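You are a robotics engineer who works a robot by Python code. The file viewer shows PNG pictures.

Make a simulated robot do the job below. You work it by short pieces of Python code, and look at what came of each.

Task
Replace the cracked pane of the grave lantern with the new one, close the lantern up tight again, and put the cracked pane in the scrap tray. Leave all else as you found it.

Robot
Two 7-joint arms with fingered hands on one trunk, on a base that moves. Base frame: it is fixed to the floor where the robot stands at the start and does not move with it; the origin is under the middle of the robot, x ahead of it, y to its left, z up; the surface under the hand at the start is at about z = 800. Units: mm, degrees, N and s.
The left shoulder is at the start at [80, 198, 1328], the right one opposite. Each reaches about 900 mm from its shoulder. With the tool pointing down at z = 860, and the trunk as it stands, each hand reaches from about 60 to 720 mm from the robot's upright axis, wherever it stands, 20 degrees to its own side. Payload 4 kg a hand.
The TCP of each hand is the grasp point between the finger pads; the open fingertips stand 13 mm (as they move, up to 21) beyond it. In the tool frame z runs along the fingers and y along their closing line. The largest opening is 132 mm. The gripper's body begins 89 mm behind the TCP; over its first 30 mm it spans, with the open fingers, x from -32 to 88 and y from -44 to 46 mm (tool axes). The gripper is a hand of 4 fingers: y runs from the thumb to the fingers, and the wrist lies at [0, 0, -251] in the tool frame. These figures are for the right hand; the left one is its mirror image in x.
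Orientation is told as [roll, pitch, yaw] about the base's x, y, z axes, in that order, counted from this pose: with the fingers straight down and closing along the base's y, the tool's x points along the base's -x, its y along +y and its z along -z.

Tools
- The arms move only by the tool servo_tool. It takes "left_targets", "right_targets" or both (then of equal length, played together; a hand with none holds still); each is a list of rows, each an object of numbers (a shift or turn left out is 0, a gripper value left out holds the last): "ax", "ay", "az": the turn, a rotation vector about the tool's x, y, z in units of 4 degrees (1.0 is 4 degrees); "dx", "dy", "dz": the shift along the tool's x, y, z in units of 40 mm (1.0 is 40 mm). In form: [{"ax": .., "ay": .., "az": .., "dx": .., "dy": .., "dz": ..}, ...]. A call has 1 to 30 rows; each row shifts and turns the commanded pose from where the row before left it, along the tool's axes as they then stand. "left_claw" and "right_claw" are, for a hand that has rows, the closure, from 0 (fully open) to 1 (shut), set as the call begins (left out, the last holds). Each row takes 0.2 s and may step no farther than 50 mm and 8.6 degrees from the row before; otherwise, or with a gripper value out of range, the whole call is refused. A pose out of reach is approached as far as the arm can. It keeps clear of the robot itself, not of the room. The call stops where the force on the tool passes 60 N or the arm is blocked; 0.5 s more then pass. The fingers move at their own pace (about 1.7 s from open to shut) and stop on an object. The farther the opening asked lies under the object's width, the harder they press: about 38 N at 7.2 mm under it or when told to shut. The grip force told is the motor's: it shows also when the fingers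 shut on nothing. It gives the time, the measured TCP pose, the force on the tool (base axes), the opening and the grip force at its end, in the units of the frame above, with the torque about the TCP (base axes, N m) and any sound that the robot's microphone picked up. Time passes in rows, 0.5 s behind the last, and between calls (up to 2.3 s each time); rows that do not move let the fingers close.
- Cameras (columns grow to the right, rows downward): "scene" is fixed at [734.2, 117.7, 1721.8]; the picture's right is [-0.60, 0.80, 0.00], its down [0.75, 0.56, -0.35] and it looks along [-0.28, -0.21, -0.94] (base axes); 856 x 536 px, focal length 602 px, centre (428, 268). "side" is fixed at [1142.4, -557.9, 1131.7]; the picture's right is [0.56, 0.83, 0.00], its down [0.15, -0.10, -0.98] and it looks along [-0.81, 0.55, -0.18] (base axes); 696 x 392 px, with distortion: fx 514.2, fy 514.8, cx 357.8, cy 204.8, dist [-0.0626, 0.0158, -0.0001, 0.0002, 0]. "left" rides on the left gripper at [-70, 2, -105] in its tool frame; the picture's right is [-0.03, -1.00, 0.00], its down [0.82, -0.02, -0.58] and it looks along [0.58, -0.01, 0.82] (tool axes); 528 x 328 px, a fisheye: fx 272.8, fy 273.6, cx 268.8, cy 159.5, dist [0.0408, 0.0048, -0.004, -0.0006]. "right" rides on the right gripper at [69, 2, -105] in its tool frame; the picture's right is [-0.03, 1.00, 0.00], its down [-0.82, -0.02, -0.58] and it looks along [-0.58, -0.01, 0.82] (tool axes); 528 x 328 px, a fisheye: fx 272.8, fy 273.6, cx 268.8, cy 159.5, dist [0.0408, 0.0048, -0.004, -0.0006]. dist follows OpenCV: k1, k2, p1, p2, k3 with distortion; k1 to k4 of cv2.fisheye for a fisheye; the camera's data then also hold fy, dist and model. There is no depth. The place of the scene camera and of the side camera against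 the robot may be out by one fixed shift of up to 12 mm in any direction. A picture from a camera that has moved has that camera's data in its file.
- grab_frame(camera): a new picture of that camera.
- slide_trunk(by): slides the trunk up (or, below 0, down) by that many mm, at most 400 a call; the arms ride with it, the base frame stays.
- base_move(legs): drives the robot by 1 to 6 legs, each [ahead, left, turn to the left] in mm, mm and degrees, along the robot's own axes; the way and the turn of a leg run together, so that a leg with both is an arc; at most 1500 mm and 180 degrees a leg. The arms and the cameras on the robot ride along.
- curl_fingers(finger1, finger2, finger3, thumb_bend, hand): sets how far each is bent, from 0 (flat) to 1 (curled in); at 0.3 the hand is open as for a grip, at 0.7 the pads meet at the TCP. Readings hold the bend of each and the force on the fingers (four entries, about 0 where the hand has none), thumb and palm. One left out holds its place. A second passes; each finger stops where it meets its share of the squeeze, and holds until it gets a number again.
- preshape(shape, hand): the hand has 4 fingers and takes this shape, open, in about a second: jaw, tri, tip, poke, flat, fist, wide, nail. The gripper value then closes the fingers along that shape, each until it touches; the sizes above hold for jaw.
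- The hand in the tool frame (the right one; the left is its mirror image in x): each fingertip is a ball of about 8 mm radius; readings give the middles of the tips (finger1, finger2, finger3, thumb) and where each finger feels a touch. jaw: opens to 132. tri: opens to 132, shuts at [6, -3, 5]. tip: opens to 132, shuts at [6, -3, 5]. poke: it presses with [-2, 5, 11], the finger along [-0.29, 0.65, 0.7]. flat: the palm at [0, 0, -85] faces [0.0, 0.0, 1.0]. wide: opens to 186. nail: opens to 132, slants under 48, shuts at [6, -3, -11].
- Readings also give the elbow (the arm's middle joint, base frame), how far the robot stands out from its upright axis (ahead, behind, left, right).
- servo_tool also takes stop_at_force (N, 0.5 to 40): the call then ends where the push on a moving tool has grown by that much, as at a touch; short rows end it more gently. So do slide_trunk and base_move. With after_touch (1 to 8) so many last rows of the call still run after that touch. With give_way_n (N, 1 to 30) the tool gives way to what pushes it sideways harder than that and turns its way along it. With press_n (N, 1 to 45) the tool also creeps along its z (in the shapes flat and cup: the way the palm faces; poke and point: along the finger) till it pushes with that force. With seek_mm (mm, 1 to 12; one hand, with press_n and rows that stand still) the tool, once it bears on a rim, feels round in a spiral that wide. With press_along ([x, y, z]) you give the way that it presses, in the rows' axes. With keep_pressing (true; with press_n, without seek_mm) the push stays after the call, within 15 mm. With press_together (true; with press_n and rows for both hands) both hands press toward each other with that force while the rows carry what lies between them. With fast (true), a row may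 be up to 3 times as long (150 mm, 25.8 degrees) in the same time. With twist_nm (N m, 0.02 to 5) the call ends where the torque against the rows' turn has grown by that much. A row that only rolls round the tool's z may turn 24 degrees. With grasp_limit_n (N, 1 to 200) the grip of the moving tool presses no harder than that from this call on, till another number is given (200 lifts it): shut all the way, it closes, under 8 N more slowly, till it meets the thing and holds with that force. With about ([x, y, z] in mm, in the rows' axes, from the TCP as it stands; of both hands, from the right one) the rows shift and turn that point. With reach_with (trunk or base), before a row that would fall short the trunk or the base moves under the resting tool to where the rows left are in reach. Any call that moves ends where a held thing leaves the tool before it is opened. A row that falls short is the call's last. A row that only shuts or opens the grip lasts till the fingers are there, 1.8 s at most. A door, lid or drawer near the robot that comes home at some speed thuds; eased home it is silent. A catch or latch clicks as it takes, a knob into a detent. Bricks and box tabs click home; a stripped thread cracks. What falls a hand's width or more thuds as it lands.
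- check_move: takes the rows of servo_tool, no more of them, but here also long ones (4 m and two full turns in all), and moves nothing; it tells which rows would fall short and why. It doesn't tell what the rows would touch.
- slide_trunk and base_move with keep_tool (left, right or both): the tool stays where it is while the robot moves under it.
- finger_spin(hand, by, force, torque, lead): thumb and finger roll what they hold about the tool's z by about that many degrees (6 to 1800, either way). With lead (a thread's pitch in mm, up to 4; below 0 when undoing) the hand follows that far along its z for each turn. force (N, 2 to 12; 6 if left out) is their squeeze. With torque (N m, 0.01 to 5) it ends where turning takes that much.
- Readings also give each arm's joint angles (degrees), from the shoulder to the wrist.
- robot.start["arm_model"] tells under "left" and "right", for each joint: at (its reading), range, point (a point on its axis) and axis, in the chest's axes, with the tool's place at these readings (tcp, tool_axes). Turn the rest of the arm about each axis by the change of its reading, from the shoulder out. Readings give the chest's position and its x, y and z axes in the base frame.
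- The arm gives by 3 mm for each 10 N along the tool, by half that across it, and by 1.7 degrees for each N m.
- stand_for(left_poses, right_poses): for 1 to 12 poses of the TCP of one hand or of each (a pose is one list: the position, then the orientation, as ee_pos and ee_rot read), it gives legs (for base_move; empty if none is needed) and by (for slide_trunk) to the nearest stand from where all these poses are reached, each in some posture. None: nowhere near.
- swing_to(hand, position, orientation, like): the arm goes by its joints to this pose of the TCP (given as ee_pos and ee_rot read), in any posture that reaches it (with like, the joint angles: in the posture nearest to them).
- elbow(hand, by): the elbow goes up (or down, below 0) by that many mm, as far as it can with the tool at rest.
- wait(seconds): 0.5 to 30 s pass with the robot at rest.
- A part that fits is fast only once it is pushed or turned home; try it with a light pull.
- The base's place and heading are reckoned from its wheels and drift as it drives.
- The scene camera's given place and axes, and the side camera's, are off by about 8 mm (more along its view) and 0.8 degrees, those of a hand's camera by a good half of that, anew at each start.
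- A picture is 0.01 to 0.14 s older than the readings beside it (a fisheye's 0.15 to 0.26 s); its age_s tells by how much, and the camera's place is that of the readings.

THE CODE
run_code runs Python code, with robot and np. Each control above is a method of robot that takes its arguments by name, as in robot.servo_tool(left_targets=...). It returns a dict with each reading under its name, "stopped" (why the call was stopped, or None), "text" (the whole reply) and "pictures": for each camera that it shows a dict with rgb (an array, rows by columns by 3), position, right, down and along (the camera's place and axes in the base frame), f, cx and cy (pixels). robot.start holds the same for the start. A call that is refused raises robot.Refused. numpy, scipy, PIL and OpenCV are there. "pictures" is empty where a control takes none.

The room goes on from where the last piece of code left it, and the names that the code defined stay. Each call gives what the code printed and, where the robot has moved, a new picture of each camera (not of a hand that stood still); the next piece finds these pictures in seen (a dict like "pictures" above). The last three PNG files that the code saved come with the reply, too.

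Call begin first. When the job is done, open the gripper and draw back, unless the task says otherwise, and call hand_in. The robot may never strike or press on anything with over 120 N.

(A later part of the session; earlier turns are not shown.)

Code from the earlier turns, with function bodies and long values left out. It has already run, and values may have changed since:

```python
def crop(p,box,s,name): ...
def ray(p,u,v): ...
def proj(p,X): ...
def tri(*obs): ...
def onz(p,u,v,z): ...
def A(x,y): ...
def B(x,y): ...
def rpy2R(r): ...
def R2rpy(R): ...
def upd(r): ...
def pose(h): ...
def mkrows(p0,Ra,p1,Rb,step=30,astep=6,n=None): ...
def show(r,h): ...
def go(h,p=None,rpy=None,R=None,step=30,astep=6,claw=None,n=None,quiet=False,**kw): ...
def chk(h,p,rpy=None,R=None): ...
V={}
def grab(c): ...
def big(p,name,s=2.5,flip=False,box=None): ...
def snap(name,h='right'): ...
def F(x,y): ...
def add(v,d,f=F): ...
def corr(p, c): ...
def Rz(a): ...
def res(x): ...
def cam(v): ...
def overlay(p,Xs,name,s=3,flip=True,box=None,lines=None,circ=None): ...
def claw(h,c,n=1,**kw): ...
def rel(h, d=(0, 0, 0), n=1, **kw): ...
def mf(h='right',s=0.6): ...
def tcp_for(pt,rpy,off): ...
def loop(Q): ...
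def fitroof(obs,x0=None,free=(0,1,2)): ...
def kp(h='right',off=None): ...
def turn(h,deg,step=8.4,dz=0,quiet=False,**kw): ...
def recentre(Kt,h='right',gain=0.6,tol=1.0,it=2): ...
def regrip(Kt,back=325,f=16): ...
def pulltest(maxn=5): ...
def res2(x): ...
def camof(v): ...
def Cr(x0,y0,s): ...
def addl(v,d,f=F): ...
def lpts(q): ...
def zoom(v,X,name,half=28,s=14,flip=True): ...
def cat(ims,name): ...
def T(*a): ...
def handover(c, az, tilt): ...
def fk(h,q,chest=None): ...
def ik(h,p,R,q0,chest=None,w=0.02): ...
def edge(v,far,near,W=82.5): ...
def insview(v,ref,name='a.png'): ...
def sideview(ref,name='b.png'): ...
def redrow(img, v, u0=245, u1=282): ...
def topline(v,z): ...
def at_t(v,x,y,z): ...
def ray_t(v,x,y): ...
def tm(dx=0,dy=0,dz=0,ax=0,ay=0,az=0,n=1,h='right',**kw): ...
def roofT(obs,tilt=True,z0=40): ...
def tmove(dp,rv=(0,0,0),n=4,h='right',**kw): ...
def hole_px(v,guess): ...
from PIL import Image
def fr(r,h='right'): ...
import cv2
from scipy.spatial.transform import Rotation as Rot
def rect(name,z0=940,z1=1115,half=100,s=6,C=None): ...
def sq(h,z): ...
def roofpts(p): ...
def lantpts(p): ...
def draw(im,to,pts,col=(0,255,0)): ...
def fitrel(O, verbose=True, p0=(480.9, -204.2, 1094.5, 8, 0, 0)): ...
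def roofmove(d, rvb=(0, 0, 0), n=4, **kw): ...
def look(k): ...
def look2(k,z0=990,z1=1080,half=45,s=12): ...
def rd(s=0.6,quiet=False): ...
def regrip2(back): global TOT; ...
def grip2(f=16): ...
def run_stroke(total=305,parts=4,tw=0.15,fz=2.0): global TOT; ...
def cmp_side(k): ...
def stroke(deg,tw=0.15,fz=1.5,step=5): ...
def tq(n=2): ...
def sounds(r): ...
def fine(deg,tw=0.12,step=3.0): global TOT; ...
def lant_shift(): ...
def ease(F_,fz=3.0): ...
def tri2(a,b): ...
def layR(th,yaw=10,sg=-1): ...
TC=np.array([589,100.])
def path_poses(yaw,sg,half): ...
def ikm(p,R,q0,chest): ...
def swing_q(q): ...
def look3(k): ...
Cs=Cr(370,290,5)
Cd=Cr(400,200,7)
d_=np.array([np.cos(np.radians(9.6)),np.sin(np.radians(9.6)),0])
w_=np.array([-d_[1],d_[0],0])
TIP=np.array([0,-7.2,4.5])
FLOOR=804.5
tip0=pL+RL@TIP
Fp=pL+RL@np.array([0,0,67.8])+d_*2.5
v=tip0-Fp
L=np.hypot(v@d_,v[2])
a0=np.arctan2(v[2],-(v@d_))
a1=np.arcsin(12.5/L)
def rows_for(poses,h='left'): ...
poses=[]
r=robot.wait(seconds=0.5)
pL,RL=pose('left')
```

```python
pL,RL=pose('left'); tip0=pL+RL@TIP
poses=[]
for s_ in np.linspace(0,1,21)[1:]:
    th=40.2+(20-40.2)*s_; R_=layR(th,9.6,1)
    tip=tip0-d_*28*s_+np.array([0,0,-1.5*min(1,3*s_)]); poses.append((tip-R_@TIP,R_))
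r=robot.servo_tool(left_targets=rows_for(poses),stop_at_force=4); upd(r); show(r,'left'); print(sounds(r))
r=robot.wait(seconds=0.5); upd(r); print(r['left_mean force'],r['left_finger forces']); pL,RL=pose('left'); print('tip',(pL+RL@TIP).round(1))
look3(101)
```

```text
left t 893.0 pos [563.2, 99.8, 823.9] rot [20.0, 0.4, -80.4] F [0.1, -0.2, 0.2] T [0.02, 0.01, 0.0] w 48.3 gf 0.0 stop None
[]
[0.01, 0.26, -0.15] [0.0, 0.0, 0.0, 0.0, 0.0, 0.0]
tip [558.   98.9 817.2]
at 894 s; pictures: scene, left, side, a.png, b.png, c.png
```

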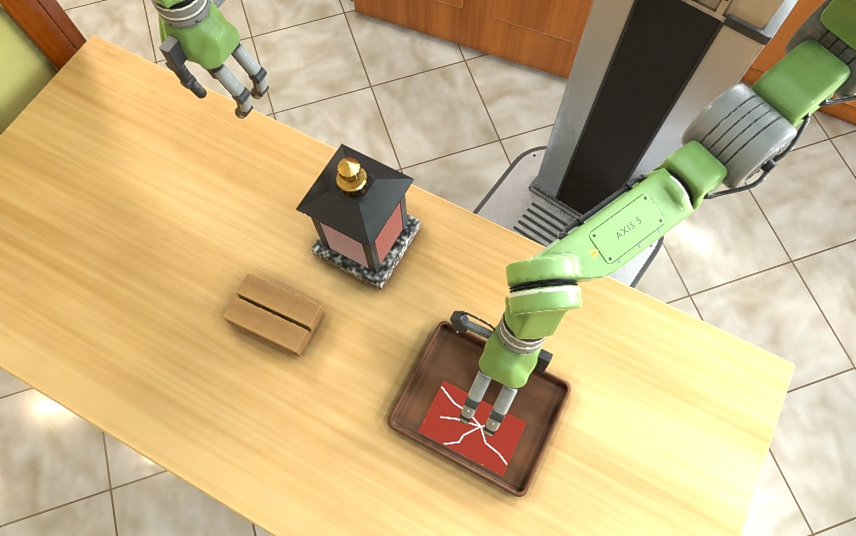

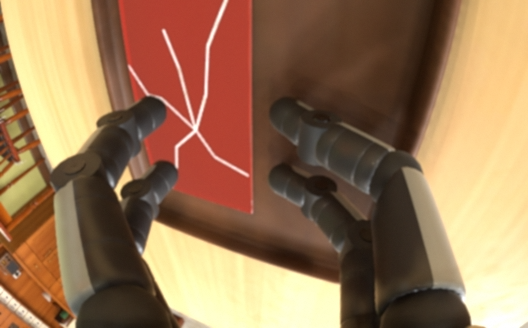

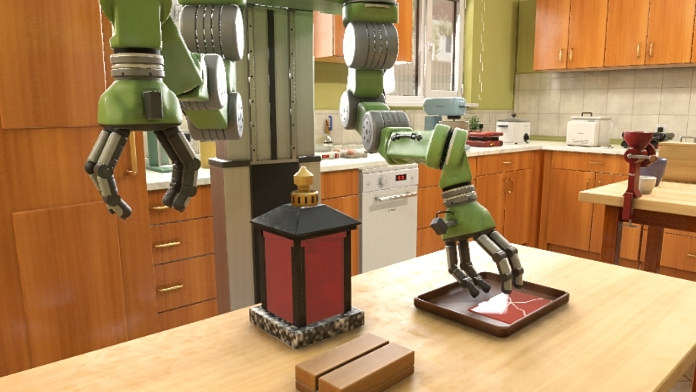

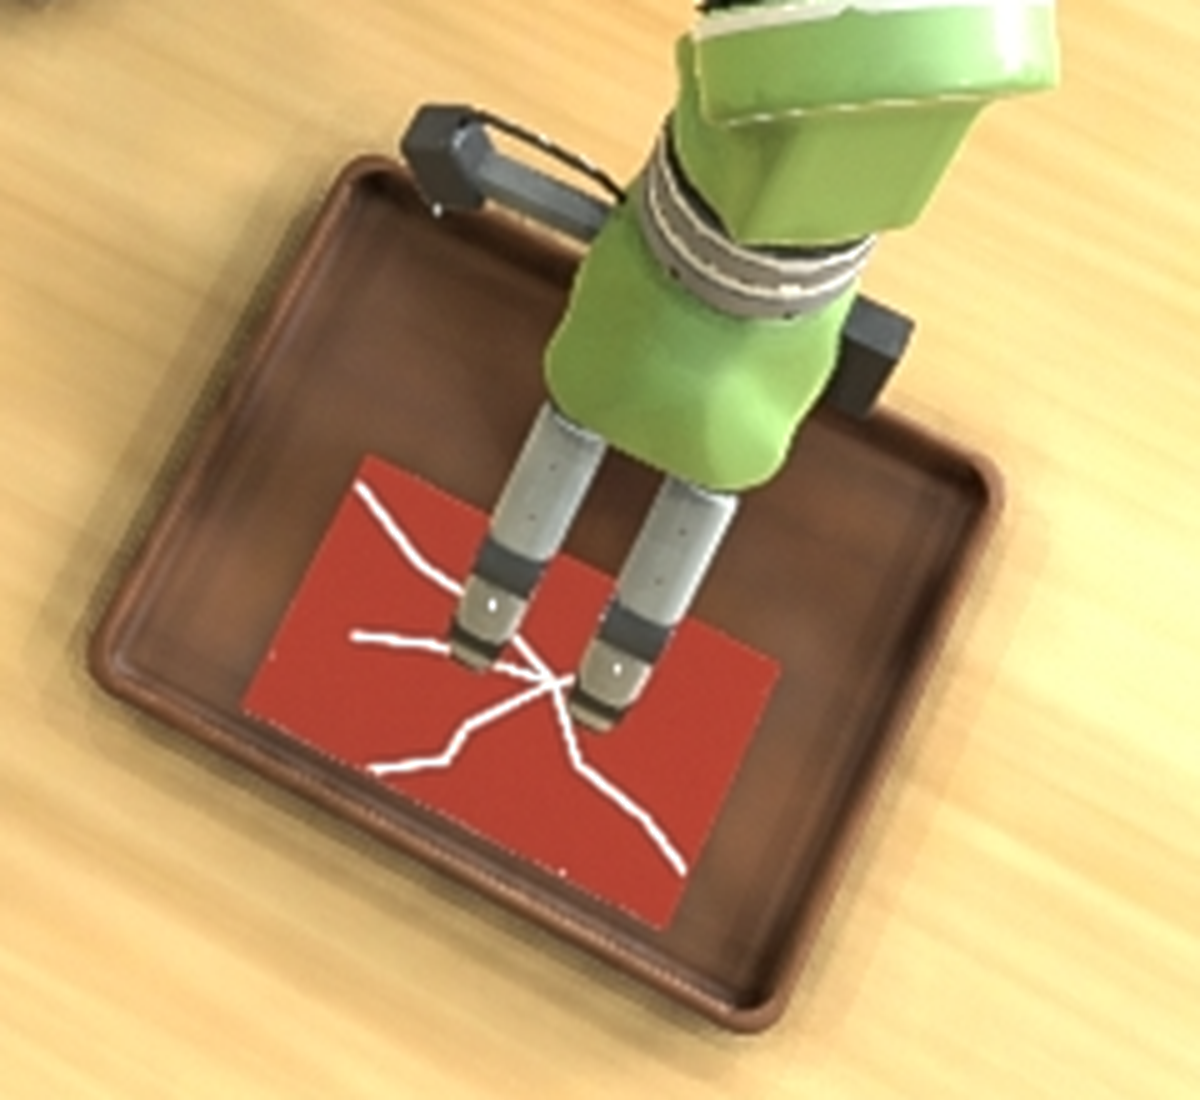

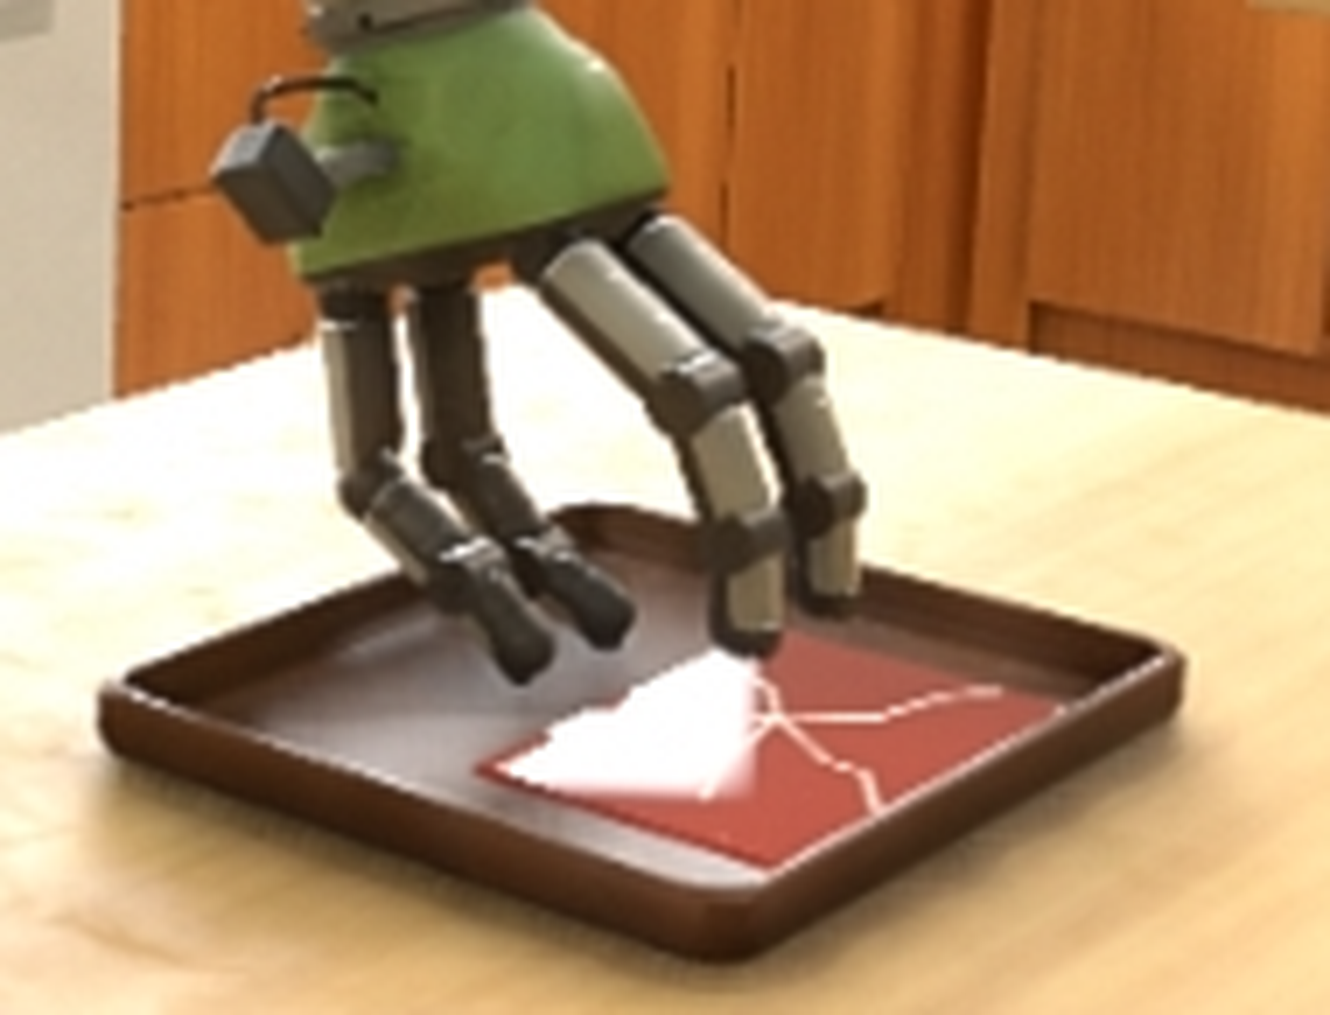

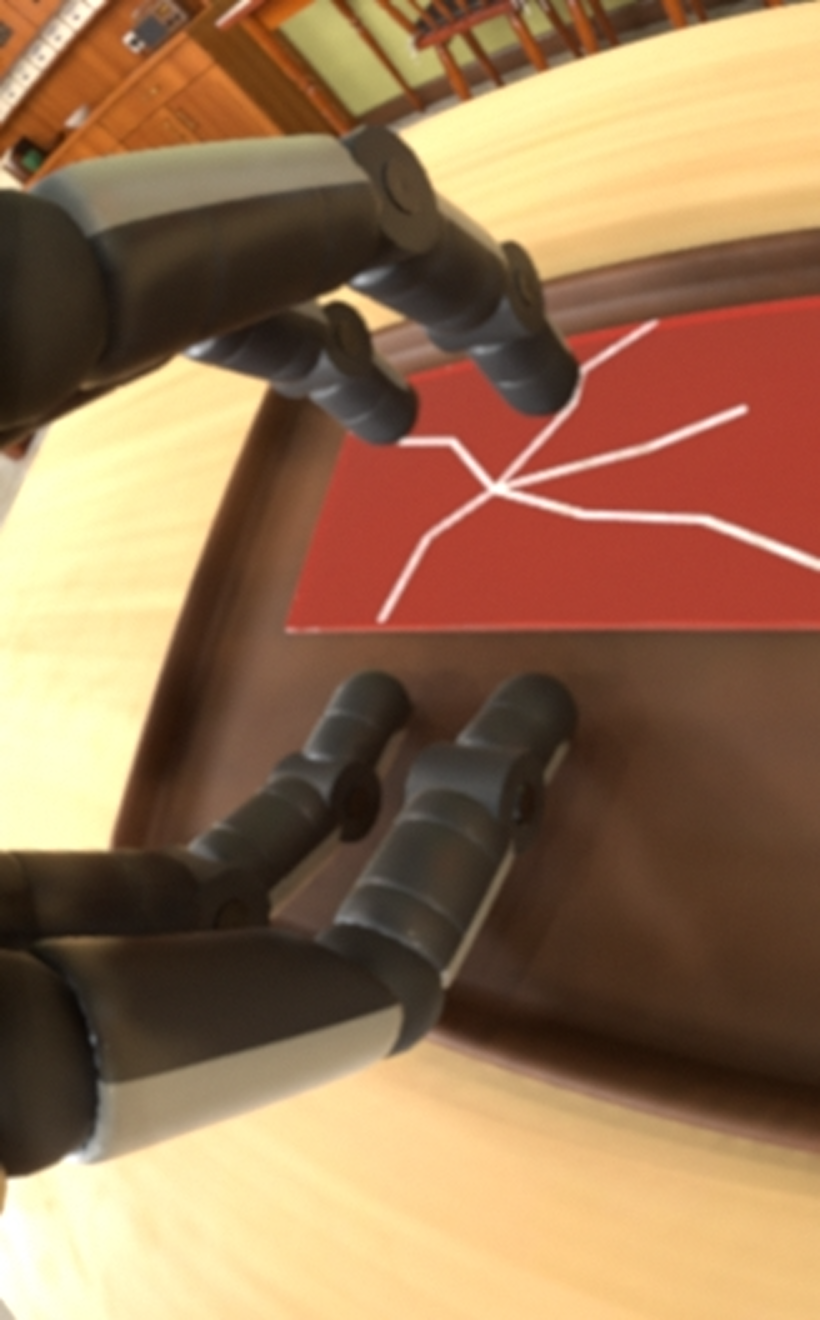

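```python
r=rel('left',(0,0,70),n=7)
r=robot.slide_trunk(by=70); upd(r); show(r,'left')
r=go('left',(560,290,1030),R=layR(25,9.6,1),step=25,claw=0.0)
r=go('right',(470,-450,1080),[0,0,8],step=25,claw=0.0)
r=robot.wait(seconds=2); upd(r); show(r,'left'); show(r,'right'); print(sounds(r), r['stops so far'])
V['sceneF']=grab('scene'); V['sideF']=grab('side')
s0=robot.start['pictures']
Image.fromarray(np.vstack([cv2.resize(s0['scene']['rgb'][110:510,190:600],None,fx=1.8,fy=1.8,interpolation=cv2.INTER_CUBIC).transpose(1,0,2),cv2.resize(V['sceneF']['rgb'][110:510,190:600],None,fx=1.8,fy=1.8,interpolation=cv2.INTER_CUBIC).transpose(1,0,2)]).transpose(1,0,2)).save('/tmp/a.png')
a=cv2.resize(V['side']['rgb'][155:355,235:380],None,fx=5,fy=5,interpolation=cv2.INTER_CUBIC)
b=cv2.resize(V['sideF']['rgb'][155:355,235:380],None,fx=5,fy=5,interpolation=cv2.INTER_CUBIC)
Image.fromarray(np.hstack([a,b])).save('/tmp/b.png')
```

```text
left t 896.2 pos [564.5, 102.1, 891.2] rot [20.0, 0.4, -80.4] F [0.8, -0.6, -0.6] T [-0.03, 0.0, -0.01] w 48.3 gf 0.0 stop None
left t 897.7 pos [564.9, 101.2, 961.8] rot [20.0, 0.4, -80.4] F [-0.8, 0.4, -0.4] T [0.02, 0.01, 0.03] w 48.3 gf 0.0 stop None
left t 900.0 pos [558.4, 290.6, 1029.3] rot [25.0, -0.3, -80.1] F [0.3, 0.0, -0.1] T [0.03, 0.0, -0.02] w 131.5 gf 0.0 stop None
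right t 901.4 pos [467.9, -449.2, 1082.3] rot [0.2, -0.1, 7.9] F [-0.5, -0.6, 0.4] T [0.01, -0.02, -0.02] w 131.2 gf 0.0 stop None
left t 903.4 pos [558.3, 290.3, 1029.0] rot [24.9, -0.3, -80.0] F [-0.7, 0.0, 0.2] T [-0.02, 0.02, 0.01] w 131.5 gf 0.1 stop None
right t 903.4 pos [469.5, -448.8, 1083.4] rot [0.2, -0.1, 7.9] F [-0.7, -0.5, -0.1] T [-0.02, -0.04, 0.0] w 131.4 gf 0.0 stop None
[] 1
at 903 s; pictures: scene, right, left, side, a.png, b.png
```

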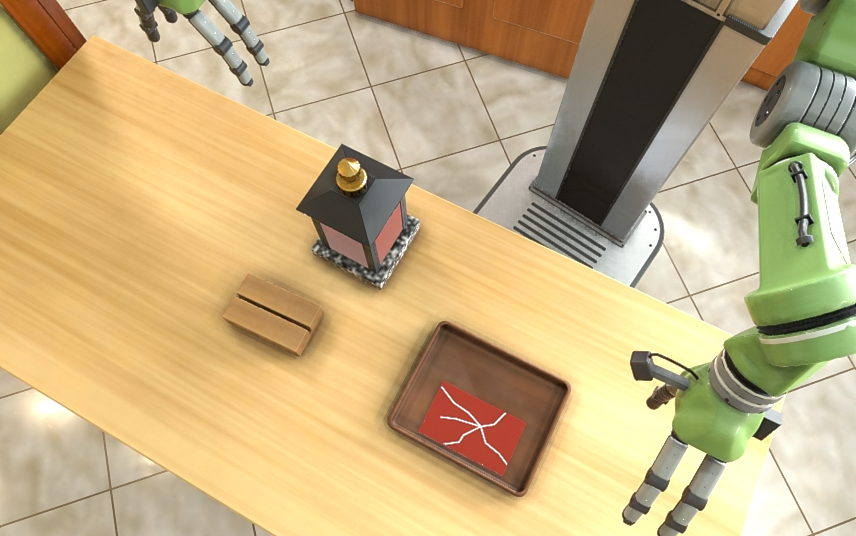

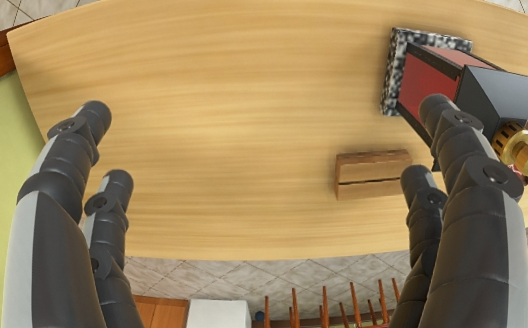

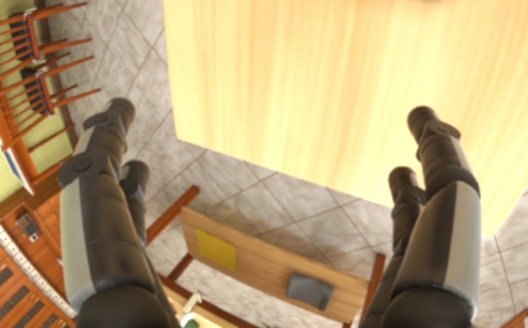

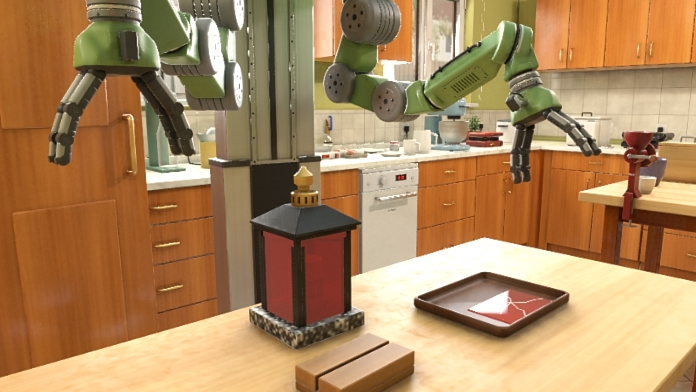

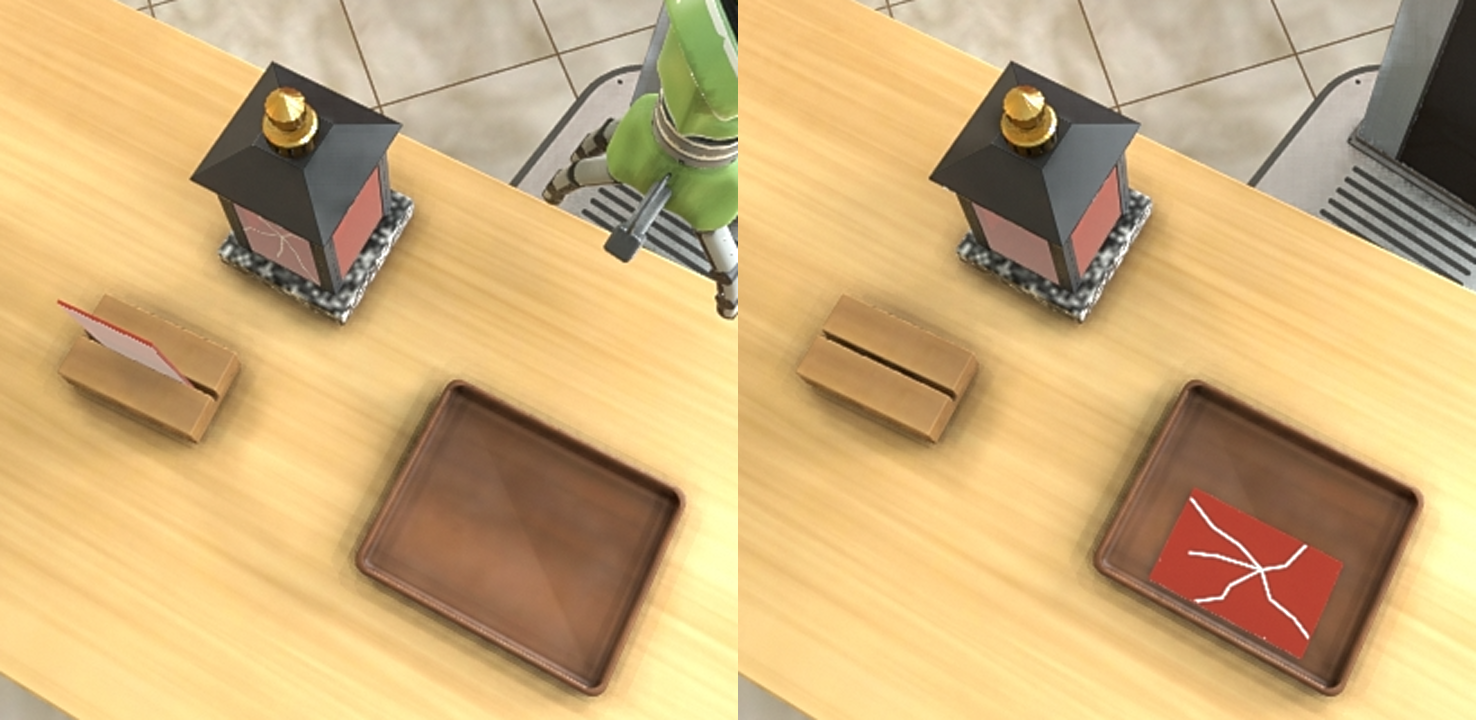

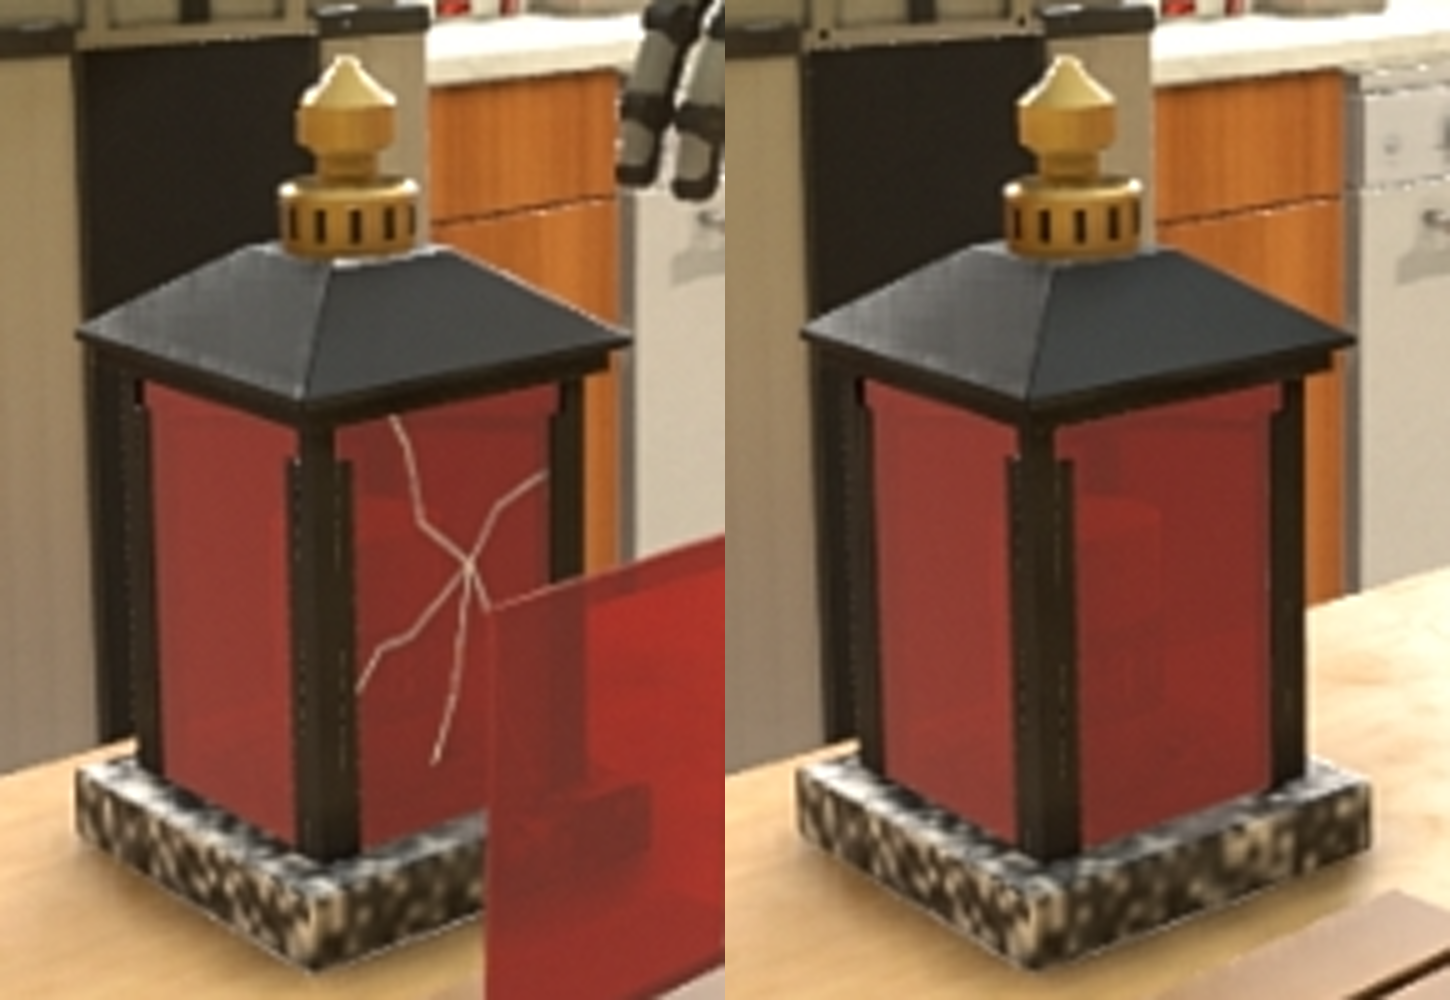

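Request:
hand_in()

```text
Handed in.
```

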